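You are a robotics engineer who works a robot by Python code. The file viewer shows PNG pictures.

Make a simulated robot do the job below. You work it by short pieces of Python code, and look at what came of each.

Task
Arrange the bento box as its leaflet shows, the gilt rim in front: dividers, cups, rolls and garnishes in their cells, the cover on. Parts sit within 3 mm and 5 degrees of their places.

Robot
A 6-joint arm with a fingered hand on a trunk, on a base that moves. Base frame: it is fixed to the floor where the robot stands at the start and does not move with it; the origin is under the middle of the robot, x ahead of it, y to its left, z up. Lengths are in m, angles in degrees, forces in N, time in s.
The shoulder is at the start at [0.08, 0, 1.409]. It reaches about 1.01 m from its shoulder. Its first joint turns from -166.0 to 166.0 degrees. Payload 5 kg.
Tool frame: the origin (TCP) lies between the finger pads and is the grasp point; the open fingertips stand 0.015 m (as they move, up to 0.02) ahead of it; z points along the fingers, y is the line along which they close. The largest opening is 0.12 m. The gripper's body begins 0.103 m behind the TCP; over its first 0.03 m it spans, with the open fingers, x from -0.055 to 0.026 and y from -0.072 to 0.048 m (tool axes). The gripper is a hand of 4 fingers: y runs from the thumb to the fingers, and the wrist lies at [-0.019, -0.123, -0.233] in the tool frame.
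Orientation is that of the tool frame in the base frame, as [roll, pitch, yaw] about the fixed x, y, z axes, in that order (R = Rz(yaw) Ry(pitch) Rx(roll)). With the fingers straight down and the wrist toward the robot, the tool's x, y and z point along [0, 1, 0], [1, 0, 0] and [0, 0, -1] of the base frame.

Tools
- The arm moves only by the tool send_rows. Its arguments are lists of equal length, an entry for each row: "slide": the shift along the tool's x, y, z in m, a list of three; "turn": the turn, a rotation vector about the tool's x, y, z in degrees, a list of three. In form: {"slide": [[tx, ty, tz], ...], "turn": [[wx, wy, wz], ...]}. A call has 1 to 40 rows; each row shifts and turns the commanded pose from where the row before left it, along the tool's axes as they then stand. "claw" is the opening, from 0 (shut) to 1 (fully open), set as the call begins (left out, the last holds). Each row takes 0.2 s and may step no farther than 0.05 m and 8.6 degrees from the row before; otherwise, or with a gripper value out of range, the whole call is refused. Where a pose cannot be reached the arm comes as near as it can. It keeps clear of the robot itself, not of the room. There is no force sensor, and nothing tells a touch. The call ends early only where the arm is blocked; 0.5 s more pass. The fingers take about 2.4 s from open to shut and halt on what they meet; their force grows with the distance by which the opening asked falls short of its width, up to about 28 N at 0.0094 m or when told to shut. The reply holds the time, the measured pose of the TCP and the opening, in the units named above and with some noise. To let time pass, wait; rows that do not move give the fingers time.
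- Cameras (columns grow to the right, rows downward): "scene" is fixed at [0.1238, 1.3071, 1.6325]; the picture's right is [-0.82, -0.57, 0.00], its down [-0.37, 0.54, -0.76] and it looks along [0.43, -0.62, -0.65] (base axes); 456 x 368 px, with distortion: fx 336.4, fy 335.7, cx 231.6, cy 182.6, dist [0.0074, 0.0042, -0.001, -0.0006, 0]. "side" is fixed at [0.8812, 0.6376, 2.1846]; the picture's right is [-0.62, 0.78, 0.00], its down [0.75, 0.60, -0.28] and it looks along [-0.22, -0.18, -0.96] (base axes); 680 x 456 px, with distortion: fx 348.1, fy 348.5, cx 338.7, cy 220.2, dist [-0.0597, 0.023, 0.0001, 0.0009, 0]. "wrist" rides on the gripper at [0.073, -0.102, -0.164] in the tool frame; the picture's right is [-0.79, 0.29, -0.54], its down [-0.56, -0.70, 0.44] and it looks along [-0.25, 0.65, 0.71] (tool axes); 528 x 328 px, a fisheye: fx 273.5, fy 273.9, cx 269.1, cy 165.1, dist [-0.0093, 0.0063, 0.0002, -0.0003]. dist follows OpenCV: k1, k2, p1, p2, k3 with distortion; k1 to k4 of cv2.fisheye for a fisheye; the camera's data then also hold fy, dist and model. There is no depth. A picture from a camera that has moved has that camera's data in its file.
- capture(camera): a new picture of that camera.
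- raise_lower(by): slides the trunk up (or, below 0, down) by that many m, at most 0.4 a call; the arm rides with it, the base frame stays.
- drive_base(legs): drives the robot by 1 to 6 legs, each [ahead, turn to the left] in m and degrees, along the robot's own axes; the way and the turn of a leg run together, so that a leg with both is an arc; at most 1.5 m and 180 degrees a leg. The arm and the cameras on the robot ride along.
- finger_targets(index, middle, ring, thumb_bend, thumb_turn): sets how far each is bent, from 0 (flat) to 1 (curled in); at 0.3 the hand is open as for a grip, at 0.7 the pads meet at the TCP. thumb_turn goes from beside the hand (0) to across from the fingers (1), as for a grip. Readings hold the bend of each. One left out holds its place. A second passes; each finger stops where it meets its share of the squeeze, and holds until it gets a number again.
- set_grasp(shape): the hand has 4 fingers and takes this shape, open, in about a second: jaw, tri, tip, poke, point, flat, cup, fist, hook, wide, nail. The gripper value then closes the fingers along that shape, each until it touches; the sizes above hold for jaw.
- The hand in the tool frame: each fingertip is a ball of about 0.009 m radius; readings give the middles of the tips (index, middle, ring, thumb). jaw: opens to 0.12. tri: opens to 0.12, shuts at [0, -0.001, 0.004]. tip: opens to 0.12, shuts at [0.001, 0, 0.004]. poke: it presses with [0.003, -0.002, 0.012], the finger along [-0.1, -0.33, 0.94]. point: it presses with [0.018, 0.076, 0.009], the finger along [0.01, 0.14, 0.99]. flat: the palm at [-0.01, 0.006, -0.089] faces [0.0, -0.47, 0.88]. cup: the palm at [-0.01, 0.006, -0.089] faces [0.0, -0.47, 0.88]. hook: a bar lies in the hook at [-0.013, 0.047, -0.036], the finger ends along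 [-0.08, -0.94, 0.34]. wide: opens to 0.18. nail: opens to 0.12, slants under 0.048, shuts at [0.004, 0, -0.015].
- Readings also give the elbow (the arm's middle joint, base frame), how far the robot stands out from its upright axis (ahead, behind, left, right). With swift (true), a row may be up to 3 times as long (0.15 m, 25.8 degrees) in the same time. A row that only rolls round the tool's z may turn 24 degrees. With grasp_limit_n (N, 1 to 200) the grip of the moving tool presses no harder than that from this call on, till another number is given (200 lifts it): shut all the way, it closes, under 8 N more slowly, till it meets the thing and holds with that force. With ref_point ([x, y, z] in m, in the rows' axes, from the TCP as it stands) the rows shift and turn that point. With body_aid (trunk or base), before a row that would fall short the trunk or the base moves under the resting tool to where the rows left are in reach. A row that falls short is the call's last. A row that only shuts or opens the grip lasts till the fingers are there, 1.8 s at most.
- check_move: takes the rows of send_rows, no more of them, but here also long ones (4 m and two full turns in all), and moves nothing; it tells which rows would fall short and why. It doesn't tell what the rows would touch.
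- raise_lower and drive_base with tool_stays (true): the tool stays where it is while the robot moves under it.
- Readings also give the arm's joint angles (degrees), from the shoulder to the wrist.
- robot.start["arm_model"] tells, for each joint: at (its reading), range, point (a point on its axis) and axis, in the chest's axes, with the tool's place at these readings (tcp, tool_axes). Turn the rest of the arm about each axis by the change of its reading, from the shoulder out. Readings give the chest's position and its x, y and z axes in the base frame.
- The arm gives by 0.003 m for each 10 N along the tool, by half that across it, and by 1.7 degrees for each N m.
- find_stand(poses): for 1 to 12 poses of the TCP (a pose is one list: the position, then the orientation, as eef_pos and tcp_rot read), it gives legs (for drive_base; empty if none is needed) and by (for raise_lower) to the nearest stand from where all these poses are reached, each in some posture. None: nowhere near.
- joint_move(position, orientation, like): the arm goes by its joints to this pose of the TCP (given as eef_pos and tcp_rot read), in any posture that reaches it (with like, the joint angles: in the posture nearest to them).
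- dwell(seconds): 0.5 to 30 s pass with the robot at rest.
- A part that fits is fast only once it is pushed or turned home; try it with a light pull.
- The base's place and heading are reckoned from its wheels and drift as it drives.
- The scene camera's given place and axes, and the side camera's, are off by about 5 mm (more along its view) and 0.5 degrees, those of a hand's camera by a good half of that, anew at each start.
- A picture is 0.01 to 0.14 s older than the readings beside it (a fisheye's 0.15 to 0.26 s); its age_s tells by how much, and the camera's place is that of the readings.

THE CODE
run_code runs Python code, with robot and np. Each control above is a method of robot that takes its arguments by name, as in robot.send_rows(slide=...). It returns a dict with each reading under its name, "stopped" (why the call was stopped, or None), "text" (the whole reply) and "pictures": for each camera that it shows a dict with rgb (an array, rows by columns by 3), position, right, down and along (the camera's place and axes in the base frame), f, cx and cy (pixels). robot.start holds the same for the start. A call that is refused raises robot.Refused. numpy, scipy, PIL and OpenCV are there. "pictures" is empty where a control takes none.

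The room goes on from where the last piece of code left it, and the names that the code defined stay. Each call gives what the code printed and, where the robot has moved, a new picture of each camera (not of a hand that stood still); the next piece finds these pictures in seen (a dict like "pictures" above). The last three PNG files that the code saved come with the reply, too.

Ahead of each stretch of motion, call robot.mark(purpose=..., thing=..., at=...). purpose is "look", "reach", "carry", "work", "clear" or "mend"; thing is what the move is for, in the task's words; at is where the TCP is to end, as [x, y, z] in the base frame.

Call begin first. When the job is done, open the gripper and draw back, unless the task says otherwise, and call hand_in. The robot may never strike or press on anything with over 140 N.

Request:
begin()

```text
The code runs in /workdir/runs/start0.
time: 0.0
eef_pos: [0.3828, 0.4584, 1.0384]
tcp_rot: [-179.9, 0.0, 90.0]
finger_gap: 0.1195
shape: jaw
bend: [0.3, 0.3, 0.3, 0.3, 0.97]
fingertips: [[0.0081, 0.0686, 0.004], [-0.0139, 0.0692, 0.0044], [-0.0364, 0.0691, 0.0], [-0.0003, -0.0699, 0.0024]]
joint angles: [-67.7, 25.0, 0.0, 110.5, -37.6, -114.2, 45.4]
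elbow: [0.1592, 0.1933, 1.0569]
trunk travel left (down, up): [-0.688, 0.152]
robot x, y, heading: [-0.0012, -0.0008, 0.1]
stands out: [0.474, 0.296, 0.548, 0.338]
chest position: [0.0009, 0.0011, 1.41]
chest axes: [[1.0, 0.0, -0.0001], [0.0, 1.0, -0.0002], [0.0001, 0.0002, 1.0]]
at 0 s; pictures: scene, wrist, side
```

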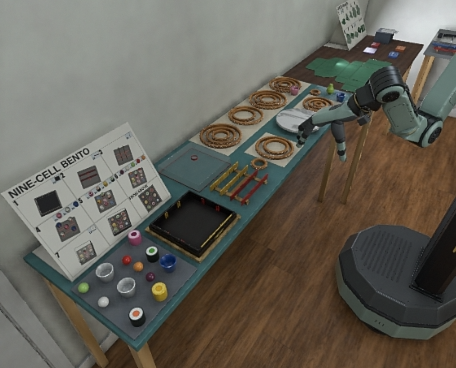

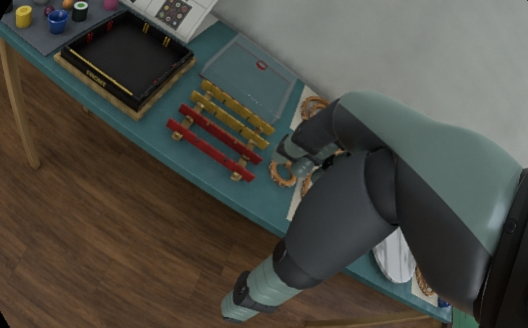

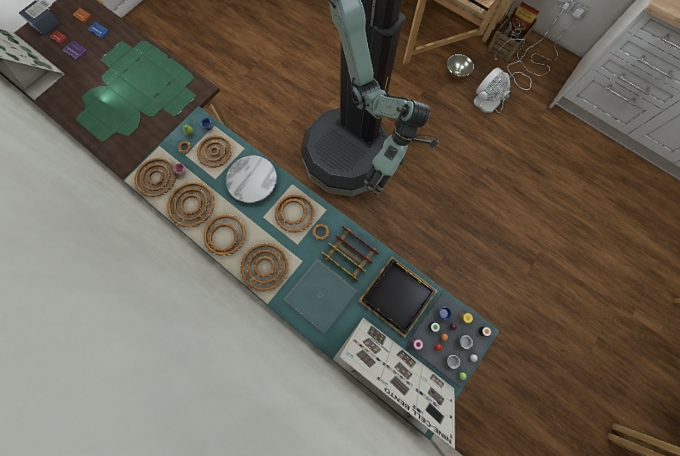

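```python
import numpy as np, cv2
from PIL import Image
S=robot.start
print(S.keys())
for k,v in S.items():
    if k not in('pictures','text'): print(k,v)
for c,p in S['pictures'].items():
    print(c,{k:v for k,v in p.items() if k!='rgb'})
def crop(rgb,x0,y0,x1,y1,s,name):
    im=Image.fromarray(rgb[y0:y1,x0:x1]).resize(((x1-x0)*s,(y1-y0)*s),Image.LANCZOS); im.save(name)
P=S['pictures']
crop(P['scene']['rgb'],0,110,180,290,6,'a.png')
crop(P['side']['rgb'],270,210,510,450,5,'b.png')
crop(P['wrist']['rgb'],0,0,320,200,4,'c.png')
```

```text
dict_keys(['stopped', 'text', 'time', 'eef_pos', 'tcp_rot', 'finger_gap', 'shape', 'bend', 'fingertips', 'joint angles', 'elbow', 'trunk travel left (down, up)', 'robot x, y, heading', 'stands out', 'chest position', 'chest axes', 'pictures', 'arm_model'])
stopped None
time 0.0
eef_pos [0.3828, 0.4584, 1.0384]
tcp_rot [-179.9, 0.0, 90.0]
finger_gap 0.1195
shape jaw
bend [0.3, 0.3, 0.3, 0.3, 0.97]
fingertips [[0.0081, 0.0686, 0.004], [-0.0139, 0.0692, 0.0044], [-0.0364, 0.0691, 0.0], [-0.0003, -0.0699, 0.0024]]
joint angles [-67.7, 25.0, 0.0, 110.5, -37.6, -114.2, 45.4]
elbow [0.1592, 0.1933, 1.0569]
trunk travel left (down, up) [-0.688, 0.152]
robot x, y, heading [-0.0012, -0.0008, 0.1]
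stands out [0.474, 0.296, 0.548, 0.338]
chest position [0.0009, 0.0011, 1.41]
chest axes [[1.0, 0.0, -0.0001], [0.0, 1.0, -0.0002], [0.0001, 0.0002, 1.0]]
arm_model {'at': [-67.73, 24.97, 0.0, 110.53, -37.62, -114.18, 45.35], 'range': [[-164.0, 164.0], [-66.0, 124.0], [0.0, 0.0], [2.0, 147.0], [-164.0, 164.0], [-115.0, 115.0], [-172.0, 172.0]], 'point': [[0.0799, -0.0002, 0.1051], [0.0799, -0.0002, 0.0001], [0.0995, 0.0475, -0.1106], [0.1584, 0.1914, -0.3526], [0.1977, 0.2875, -0.3022], [0.2591, 0.4374, -0.1373], [0.3012, 0.4374, -0.1932]], 'axis': [[0.0001, 0.0002, -1.0], [0.9254, -0.3789, 0.0], [0.0, 0.0, 0.0], [0.9254, -0.3789, 0.0], [0.2656, 0.6486, 0.7133], [0.568, -0.7031, 0.4278], [0.6019, 0.0003, -0.7986]], 'slides': [False, False, False, False, False, False, False], 'tcp': [0.382, 0.4569, -0.3703], 'tool_axes': [[0.0002, 1.0, 0.0005], [1.0, -0.0002, 0.0001], [0.0001, 0.0005, -1.0]]}
scene {'position': array([0.1238, 1.3071, 1.6325]), 'right': array([-0.8226, -0.5686,  0.    ]), 'down': array([-0.3699,  0.5351, -0.7595]), 'along': array([ 0.4318, -0.6248, -0.6505]), 'f': 336.4, 'cx': 231.6, 'cy': 182.6, 'fy': 335.7, 'dist': array([ 0.0074,  0.0042, -0.001 , -0.0006,  0.    ]), 'model': 'radial', 'age_s': 0.135}
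wrist {'position': array([0.2819, 0.53  , 1.2017]), 'right': array([ 0.2874, -0.7897,  0.542 ]), 'down': array([-0.7015, -0.5588, -0.4421]), 'along': array([ 0.6521, -0.2532, -0.7146]), 'f': 273.5, 'cx': 269.1, 'cy': 165.1, 'fy': 273.9, 'dist': array([-0.0093,  0.0063,  0.0002, -0.0003]), 'model': 'fisheye', 'age_s': 0.214}
side {'position': array([0.8812, 0.6376, 2.1846]), 'right': array([-0.6238,  0.7816,  0.    ]), 'down': array([ 0.7498,  0.5985, -0.282 ]), 'along': array([-0.2204, -0.1759, -0.9594]), 'f': 348.1, 'cx': 338.7, 'cy': 220.2, 'fy': 348.5, 'dist': array([-0.0597,  0.023 ,  0.0001,  0.0009,  0.    ]), 'model': 'radial', 'age_s': 0.135}
at 0 s; pictures: a.png, b.png, c.png
```

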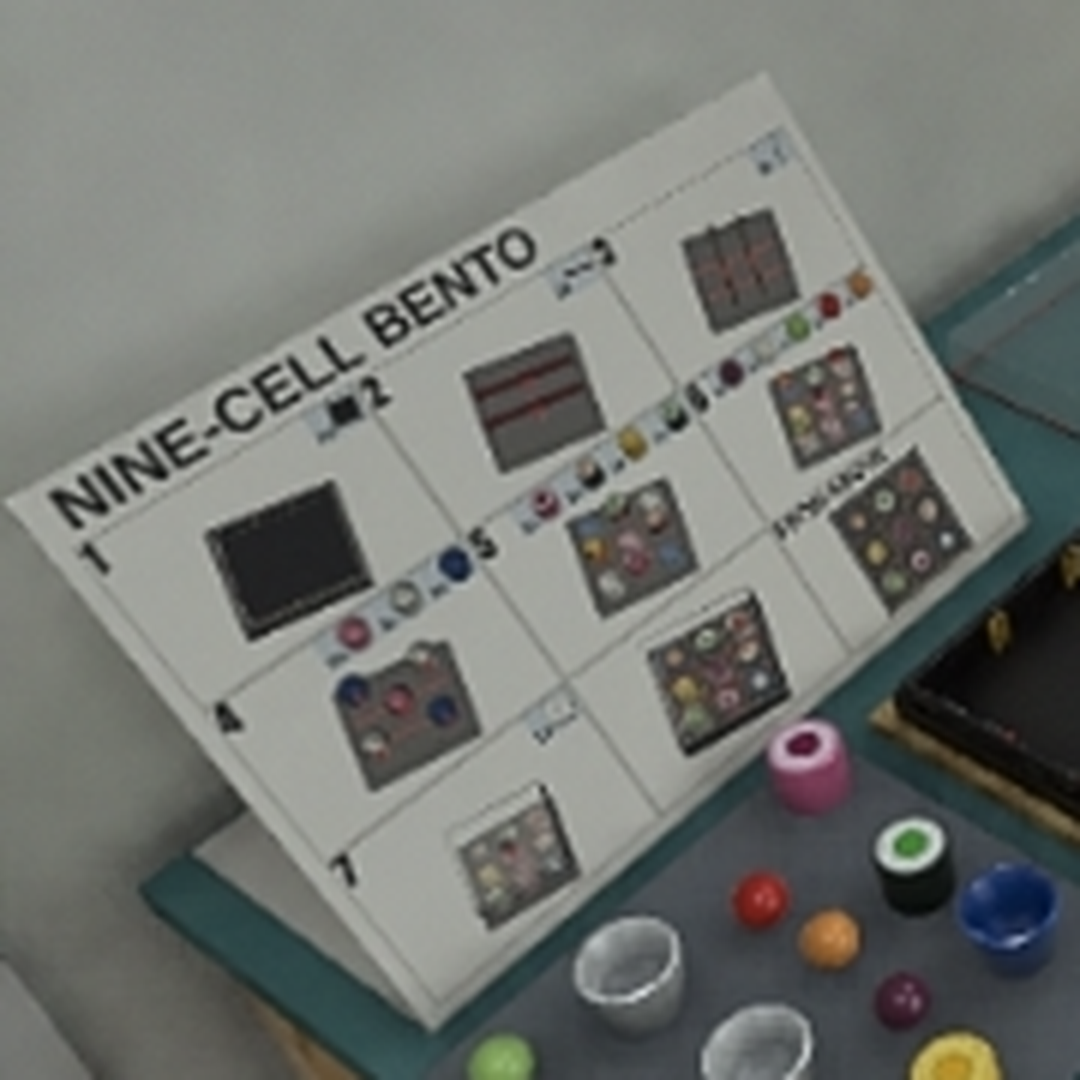

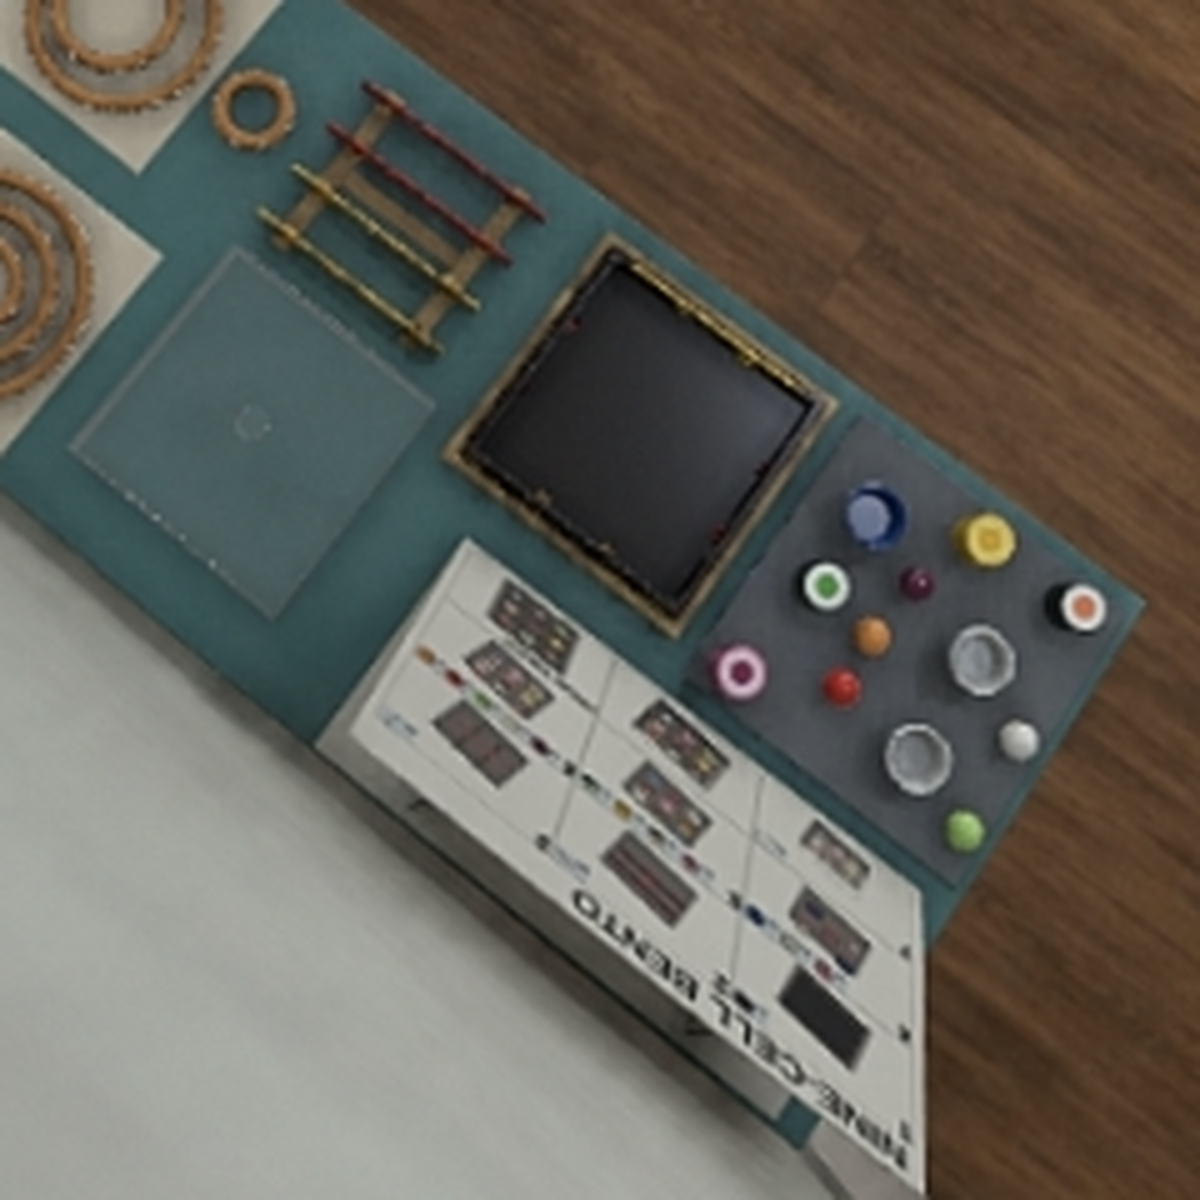

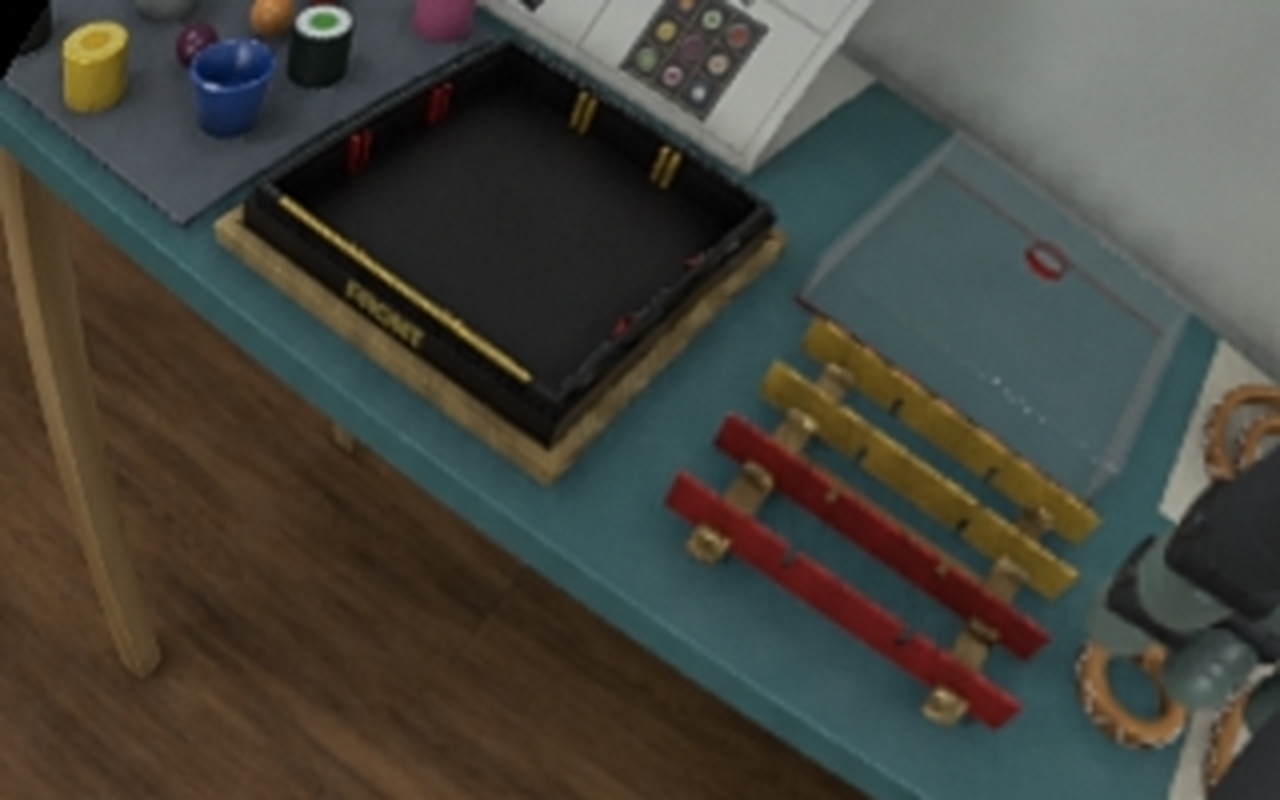

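```python
from scipy.spatial.transform import Rotation as Rot
def cap(cam,n=8):
    acc=None
    for i in range(n):
        r=robot.capture(camera=cam); p=r['pictures'][cam]
        acc=p['rgb'].astype(np.float32) if acc is None else acc+p['rgb']
    q=dict(p); q['rgb']=np.clip(acc/n,0,255).astype(np.uint8); q['f32']=acc/n; q['eef']=r.get('eef_pos'); q['rot']=r.get('tcp_rot'); q['time']=r.get('time')
    return q
def Kof(p): return np.array([[p['f'],0,p['cx']],[0,p['fy'],p['cy']],[0,0,1.]])
def Rof(p): return np.array([p['right'],p['down'],p['along']],float)
def proj(p,X):
    X=np.atleast_2d(np.array(X,float)); Xc=(X-p['position'])@Rof(p).T
    if p['model']=='fisheye':
        r=np.hypot(Xc[:,0],Xc[:,1]); th=np.arctan2(r,Xc[:,2]); k=p['dist']
        td=th*(1+k[0]*th**2+k[1]*th**4+k[2]*th**6+k[3]*th**8); s=td/np.maximum(r,1e-12)
        return np.c_[p['f']*Xc[:,0]*s+p['cx'],p['fy']*Xc[:,1]*s+p['cy']]
    x=Xc[:,0]/Xc[:,2]; y=Xc[:,1]/Xc[:,2]; k1,k2,p1,p2,k3=p['dist']; r2=x*x+y*y
    d=1+k1*r2+k2*r2**2+k3*r2**3
    xd=x*d+2*p1*x*y+p2*(r2+2*x*x); yd=y*d+p1*(r2+2*y*y)+2*p2*x*y
    return np.c_[p['f']*xd+p['cx'],p['fy']*yd+p['cy']]
def ray(p,uv):
    uv=np.atleast_2d(np.array(uv,float))
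    if p['model']=='fisheye':
        x=(uv[:,0]-p['cx'])/p['f']; y=(uv[:,1]-p['cy'])/p['fy']; td=np.hypot(x,y); th=td.copy(); k=p['dist']
        for i in range(10): th=td/(1+k[0]*th**2+k[1]*th**4+k[2]*th**6+k[3]*th**8)
        s=np.sin(th)/np.maximum(td,1e-12); d=np.c_[x*s,y*s,np.cos(th)]
    else:
        n=cv2.undistortPoints(uv.reshape(-1,1,2),Kof(p),np.array(p['dist'],float)).reshape(-1,2)
        d=np.c_[n,np.ones(len(n))]; d/=np.linalg.norm(d,axis=1)[:,None]
    return d@Rof(p)
def onz(p,uv,z):
    d=ray(p,uv); t=(z-p['position'][2])/d[:,2]; return p['position']+d*t[:,None]
def tri(obs):
    A=np.zeros((3,3));b=np.zeros(3)
    for p,uv in obs:
        d=ray(p,uv)[0]; M=np.eye(3)-np.outer(d,d); A+=M; b+=M@p['position']
    X=np.linalg.solve(A,b)
    return X,[np.round(proj(p,X)[0]-uv,1) for p,uv in obs]
def warp(p,O,ex,ey,w,h,res,key='rgb'):
    # pixel (i,j) -> O + ex*i*res + ey*j*res
    ii,jj=np.meshgrid(np.arange(int(w/res)),np.arange(int(h/res)))
    X=np.array(O)+ii[...,None]*res*np.array(ex)+jj[...,None]*res*np.array(ey)
    uv=proj(p,X.reshape(-1,3)).reshape(ii.shape+(2,)).astype(np.float32)
    return cv2.remap(p[key],uv[...,0],uv[...,1],cv2.INTER_CUBIC)
def save(a,n): Image.fromarray(np.clip(a,0,255).astype(np.uint8)).save(n)
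def crop(p,x0,y0,x1,y1,s,name=None,gam=1.0,grid=0):
    rgb=p['f32'] if 'f32' in p else p['rgb'].astype(np.float32)
    a=cv2.resize(rgb[y0:y1,x0:x1],None,fx=s,fy=s,interpolation=cv2.INTER_CUBIC)
    a=255*(np.clip(a,0,255)/255)**gam; a=a.astype(np.uint8).copy()
    if grid:
        for x in range((x0//grid+1)*grid,x1,grid):
            X=int((x-x0+.5)*s); cv2.line(a,(X,0),(X,8),(255,255,0),1); cv2.putText(a,str(x),(X-12,22),0,.4,(255,255,0),1)
        for y in range((y0//grid+1)*grid,y1,grid):
            Y=int((y-y0+.5)*s); cv2.line(a,(0,Y),(8,Y),(255,255,0),1); cv2.putText(a,str(y),(10,Y+4),0,.4,(255,255,0),1)
    if name: save(a,name)
    return a
sc0=cap('scene',12); sd0=cap('side',12); w0=cap('wrist',12)
print(sc0['time'],w0['time'])
crop(sc0,60,130,280,350,6,'a.png',.8,10)
crop(sd0,270,210,510,410,6,'b.png',.8,10)
crop(w0,0,0,320,200,5,'c.png',.8,10)
```

```text
None None
at 0 s; pictures: a.png, b.png, c.png
```

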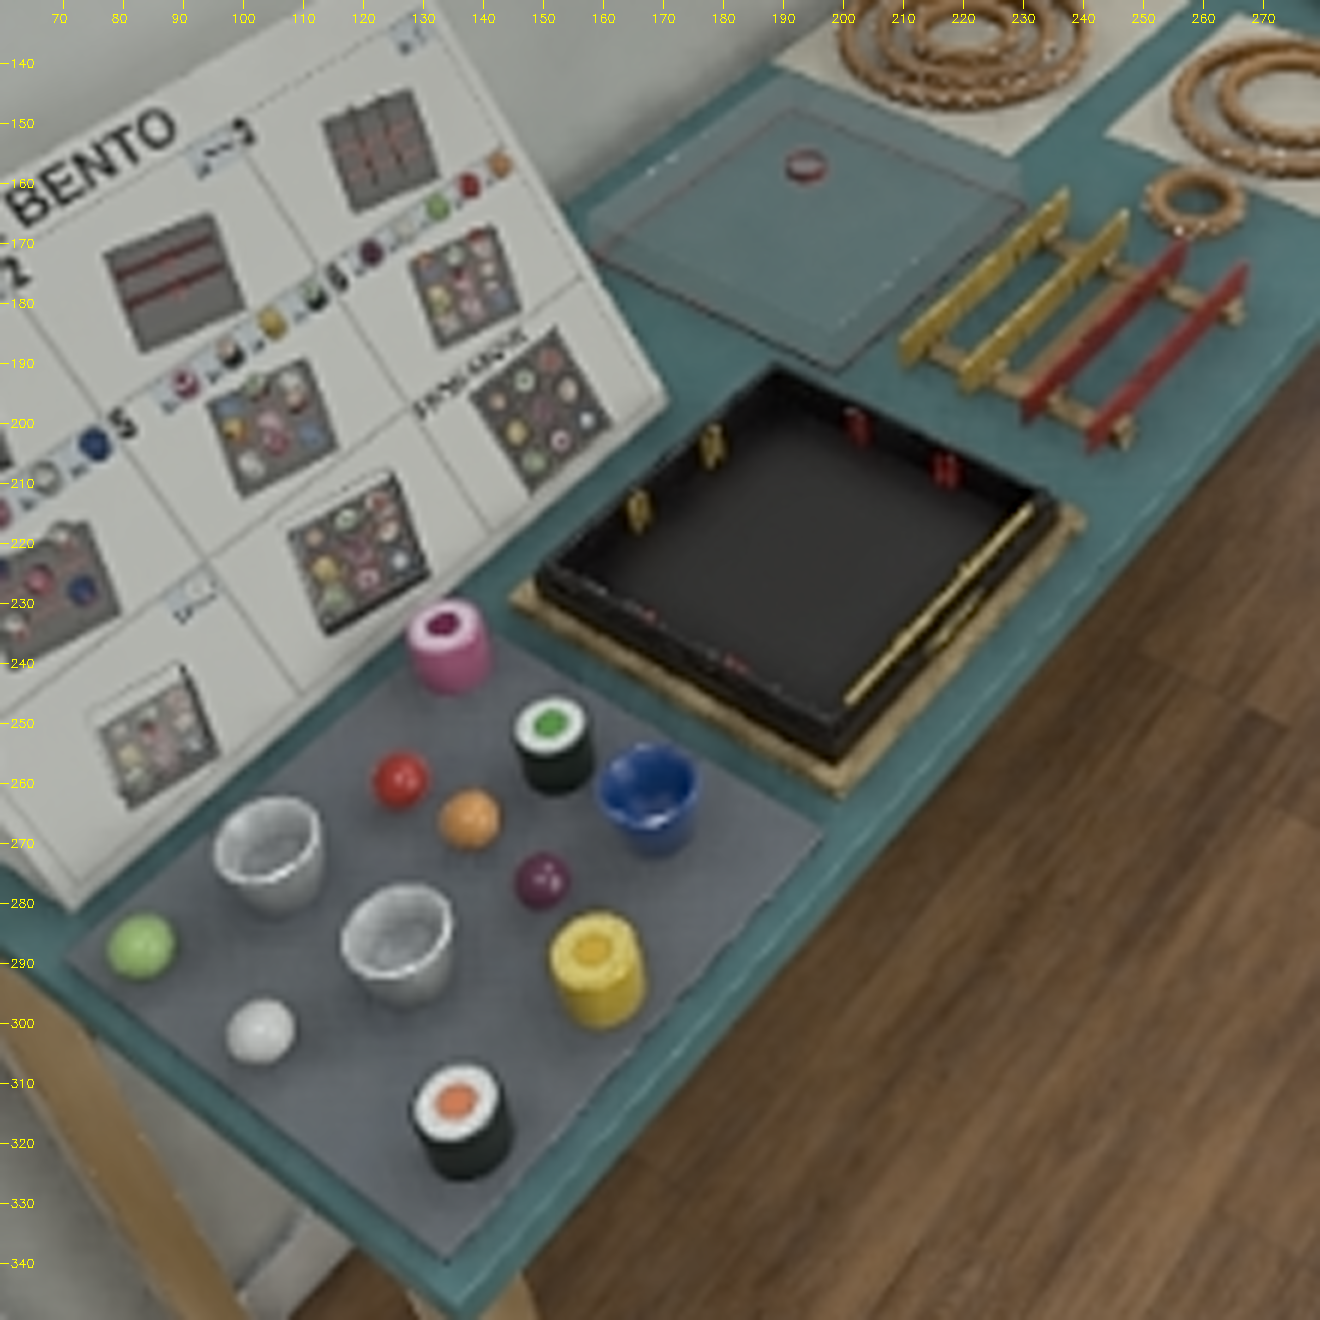

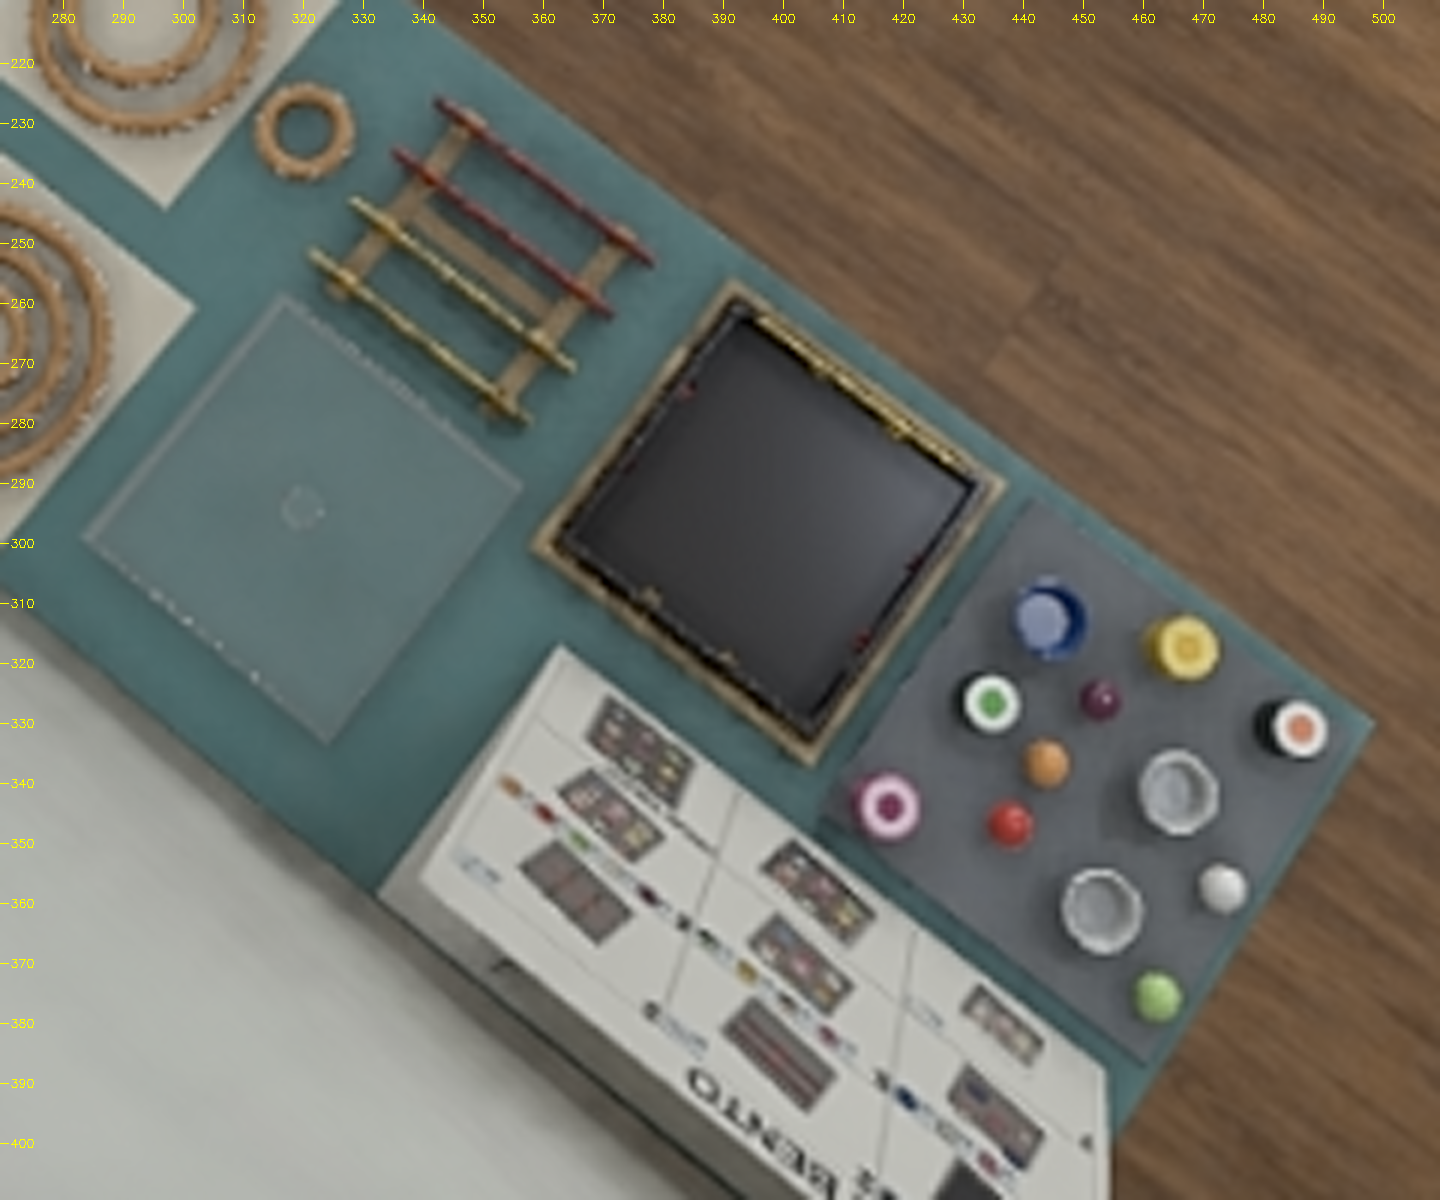

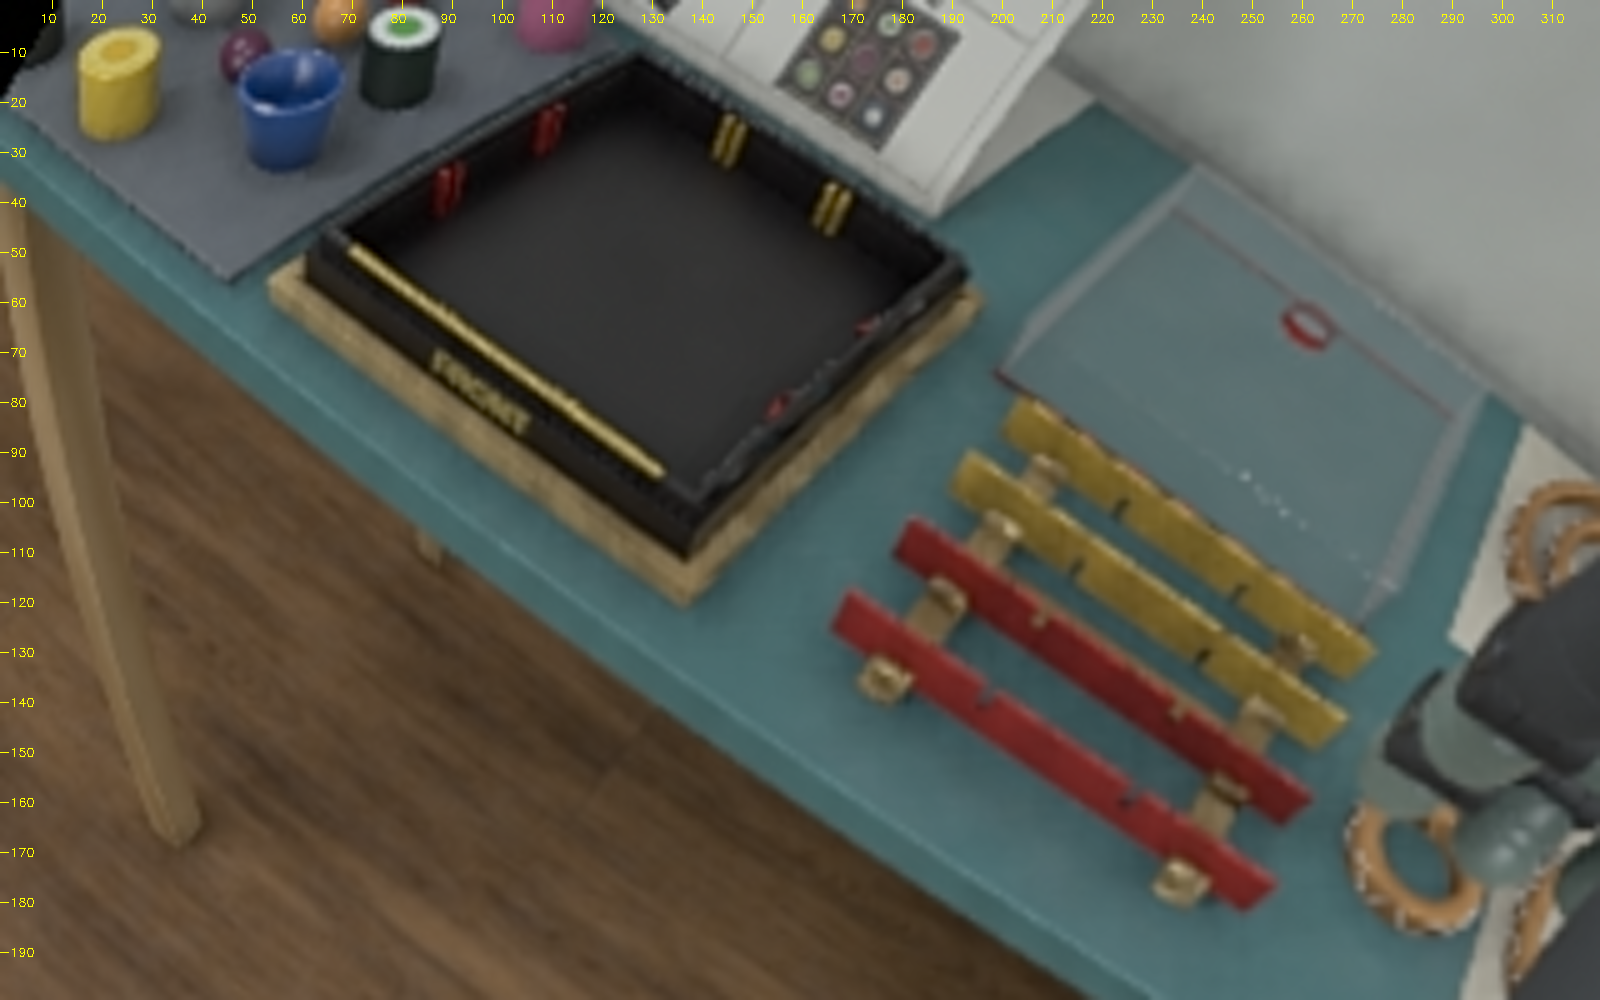

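```python
def A_(X,Y): return (sc0,np.array([60+X/6-.5,130+Y/6-.5]))
def B_(X,Y): return (sd0,np.array([270+X/6-.5,210+Y/6-.5]))
def C_(X,Y): return (w0,np.array([X/5-.5,Y/5-.5]))
feats={
'boardFL':[A_(838,790),B_(1005,485),C_(270,278)],
'boardFR':[A_(1087,516),B_(730,280),C_(685,592)],
'boardBL':[A_(510,596),B_(810,765)],
'boardBR':[B_(530,548),C_(985,295)],
'matFR':[A_(824,831),B_(1030,497),C_(230,282)],
'matFL':[A_(445,1262),B_(1362,728)],
'matBL':[A_(66,961),B_(1143,1066)],
'green_roll':[A_(551,723),B_(992,703),C_(404,26)],
'yellow_roll':[A_(592,949),B_(1188,647),C_(120,50)],
'salmon_roll':[A_(456,1101),B_(1301,729)],
'pink_roll':[A_(443,624),B_(890,806)],
'blue_cup':[A_(648,786),B_(1051,621),C_(292,82)],
'silverA':[A_(398,932),B_(1179,792)],
'silverB':[A_(269,841),B_(1102,911)],
'red':[A_(401,780),B_(1011,825)],
'orange':[A_(470,819),B_(1047,763)],
'purple':[A_(542,881),B_(1101,701)],
'white':[A_(261,1031),B_(1223,888)],
'green':[A_(141,946),B_(1158,997)],
'knob':[A_(806,160),B_(302,508),C_(1309,320)],
'red1_L':[A_(1091,425),B_(654,263),C_(849,591)],
'red1_R':[A_(1247,262),B_(436,100),C_(1277,883)],
'red2_L':[A_(1026,396),B_(612,315),C_(912,517)],
'red2_R':[A_(1186,240),B_(393,151),C_(1311,799)],
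'y1_L':[A_(964,367),B_(576,370),C_(969,452)],
'y1_R':[A_(1126,210),B_(350,200),C_(1348,716)],
'y2_L':[A_(902,340),B_(530,421),C_(1022,397)],
'y2_R':[A_(1066,188),B_(310,252),C_(1376,652)],
'giltL':[A_(848,699),B_(962,466),C_(352,248)],
'giltR':[A_(1030,508),B_(752,313),C_(663,473)],
'leafBR':[A_(668,402),B_(560,646),C_(934,216)],
'leafBL':[A_(73,910),B_(1108,1072)],
'tableFL':[A_(462,1298),B_(1376,722)],
}
T={}
for k,o in feats.items():
    X,e=tri(o); T[k]=X; print(k,np.round(X,4),[list(map(float,x)) for x in e])
```

```text
boardFL [0.5474 0.8656 0.8119] [[-0.6, -0.7], [0.7, -0.1], [0.3, 1.4]]
boardFR [0.5491 0.6437 0.8121] [[-0.9, -0.0], [0.6, -0.5], [1.0, 0.9]]
boardBL [0.7697 0.8665 0.8103] [[0.3, -0.1], [0.1, 0.2]]
boardBR [0.7728 0.6473 0.8139] [[0.4, 0.2], [0.6, 0.3]]
matFR [0.5414 0.8842 0.8034] [[-0.5, -0.5], [0.7, -0.1], [0.5, 1.0]]
matFL [0.5327 1.1338 0.8046] [[0.5, -0.1], [0.2, 0.3]]
matBL [0.7854 1.1354 0.7968] [[0.2, -0.1], [0.1, 0.1]]
green_roll [0.6709 0.93   0.8417] [[-0.2, -0.5], [0.6, 0.1], [0.2, 0.8]]
yellow_roll [0.5671 1.0085 0.8416] [[-0.1, -0.9], [0.6, 0.2], [-0.1, 1.1]]
salmon_roll [0.5644 1.0918 0.8355] [[0.2, -0.1], [0.1, 0.1]]
pink_roll [0.7613 0.9148 0.839 ] [[0.4, -0.1], [0.1, 0.3]]
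blue_cup [0.6071 0.9307 0.8417] [[-0.4, -0.7], [0.5, 0.0], [-0.1, 1.0]]
silverA [0.6437 1.0511 0.838 ] [[0.3, -0.1], [0.1, 0.2]]
silverB [0.7305 1.052  0.8372] [[0.1, -0.0], [0.1, 0.1]]
red [0.7215 0.9853 0.8164] [[0.2, -0.1], [0.1, 0.2]]
orange [0.6768 0.9821 0.8163] [[0.2, -0.1], [0.1, 0.2]]
purple [0.624  0.9876 0.8159] [[0.0, -0.0], [0.0, -0.0]]
white [0.6705 1.1116 0.8149] [[0.3, -0.1], [0.1, 0.2]]
green [0.7487 1.1147 0.8156] [[0.5, -0.1], [0.2, 0.3]]
knob [0.8458 0.5206 0.86  ] [[-0.0, 0.4], [0.4, 0.1], [1.1, 0.0]]
red1_L [0.5766 0.5969 0.8306] [[-0.6, 0.1], [0.3, -0.4], [0.5, 0.4]]
red1_R [0.5789 0.4149 0.8296] [[-0.7, -0.0], [0.1, -0.5], [0.0, 0.5]]
red2_L [0.6215 0.597  0.8302] [[-0.5, -0.0], [0.4, -0.2], [0.8, 0.6]]
red2_R [0.6241 0.4145 0.8269] [[-0.7, -0.0], [0.2, -0.4], [0.3, 0.6]]
y1_L [0.6651 0.5989 0.8316] [[-0.5, 0.1], [0.1, -0.4], [0.2, 0.1]]
y1_R [0.6692 0.4148 0.8313] [[-0.5, 0.0], [0.3, -0.2], [0.7, 0.6]]
y2_L [0.7105 0.5979 0.8304] [[-0.1, -0.1], [0.4, 0.1], [0.6, 0.5]]
y2_R [0.7136 0.4156 0.83  ] [[-0.1, 0.2], [0.1, -0.0], [0.5, -0.1]]
giltL [0.5625 0.8332 0.8379] [[0.1, -0.6], [0.6, 0.3], [0.2, 1.0]]
giltR [0.5654 0.6716 0.8356] [[-0.1, -0.7], [1.1, 0.5], [1.1, 1.9]]
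leafBR [0.8095 0.6995 0.8056] [[0.1, -0.3], [0.2, 0.3], [-0.1, 0.3]]
leafBL [0.8019 1.1181 0.8022] [[0.1, -0.0], [0.1, 0.1]]
tableFL [0.521  1.1399 0.7974] [[-0.3, 0.1], [-0.0, -0.2]]
at 0 s; pictures: none, as the robot has not moved
```

```python
# leaflet corners in scene
crop(sc0,0,110,180,290,6,'a.png',.8,10)
def a2(X,Y): return np.array([X/6-.5,110+Y/6-.5])
TL=tri([(sc0,a2(5,500)),(sd0,np.array([270+924/5-.5,210+1198/5-.5]))]); TR=tri([(sc0,a2(766,72)),B_(418,880)])
print(TL,TR)
src=np.float32([a2(5,500),a2(766,72),a2(1028,521),a2(432,1031)])
dst=np.float32([[0,0],[1500,0],[1500,1150],[0,1150]])
H=cv2.getPerspectiveTransform(src,dst)
L=cv2.warpPerspective(sc0['f32'],H,(1500,1150),flags=cv2.INTER_LANCZOS4)
L=L+1.0*(L-cv2.GaussianBlur(L,(0,0),8))
save(L*1.2,'b.png')
top=warp(sd0,[1.05,1.2,0.82],[0,-1,0],[-1,0,0],0.95,0.6,0.0006,'f32'); save(top*1.2,'c.png')
```

```text
(array([0.95275802, 1.12057304, 1.06319517]), [array([ 0.7, -0. ]), array([0.3, 0.5])]) (array([0.95891367, 0.7015927 , 1.06433937]), [array([ 0.2, -0. ]), array([0.1, 0.2])])
at 0 s; pictures: a.png, b.png, c.png
```

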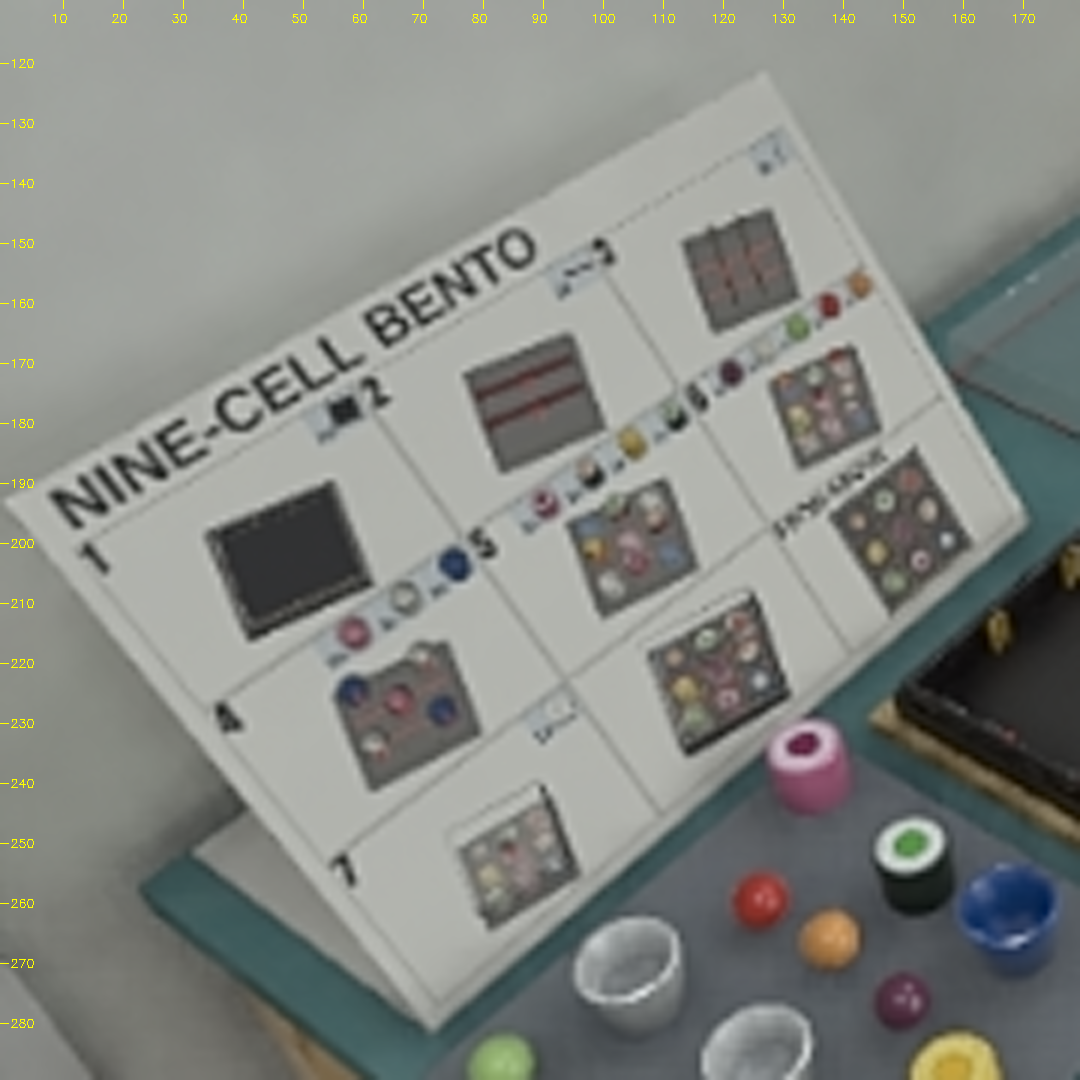

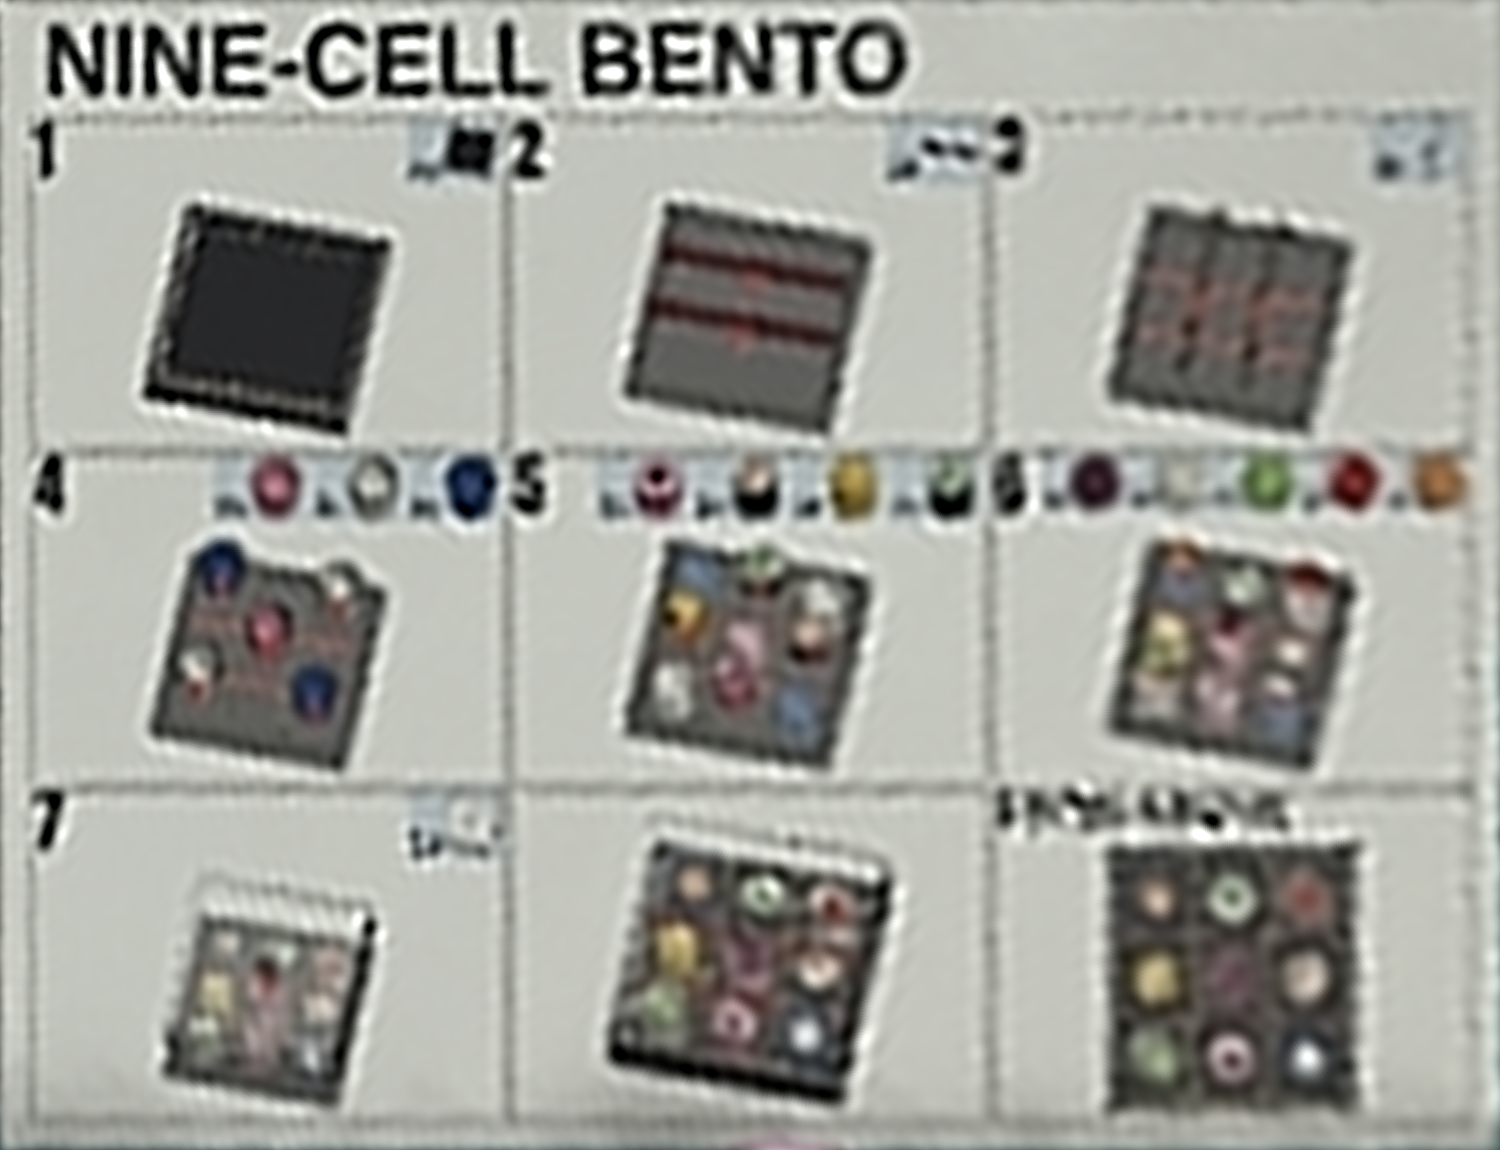

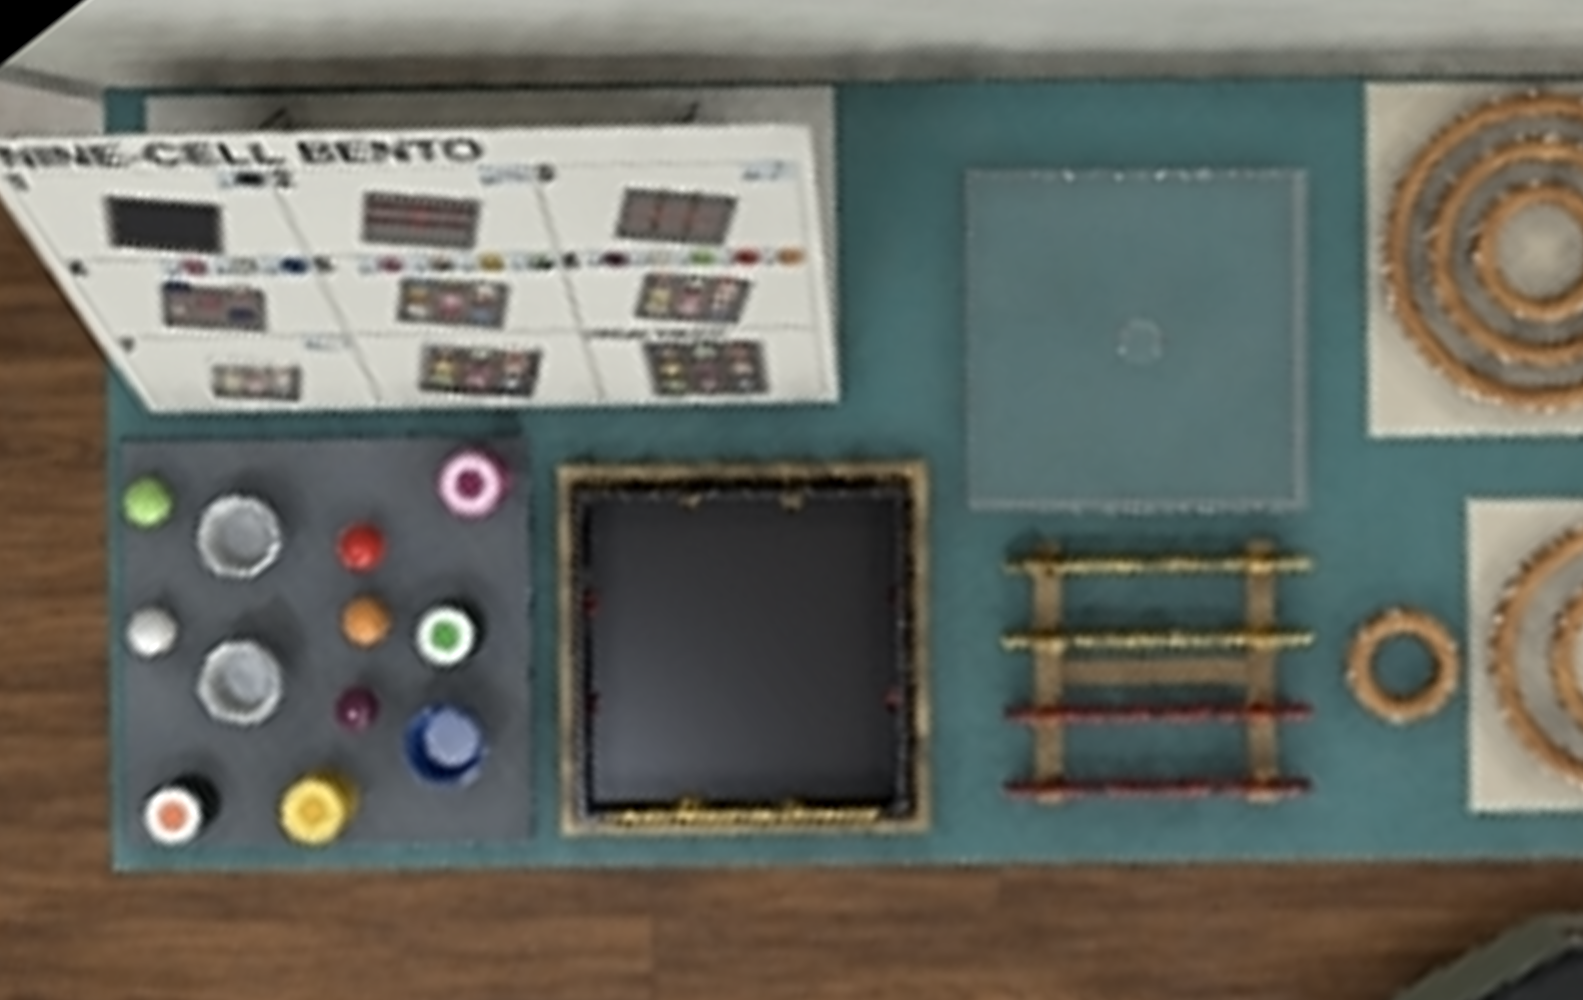

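```python
crop(sd0,110,90,310,270,7,'a.png',.8,10)
crop(sc0,230,50,380,160,9,'b.png',.8,10)
crop(w0,360,200,528,328,7,'c.png',.8,10)
```

```text
at 0 s; pictures: a.png, b.png, c.png
```

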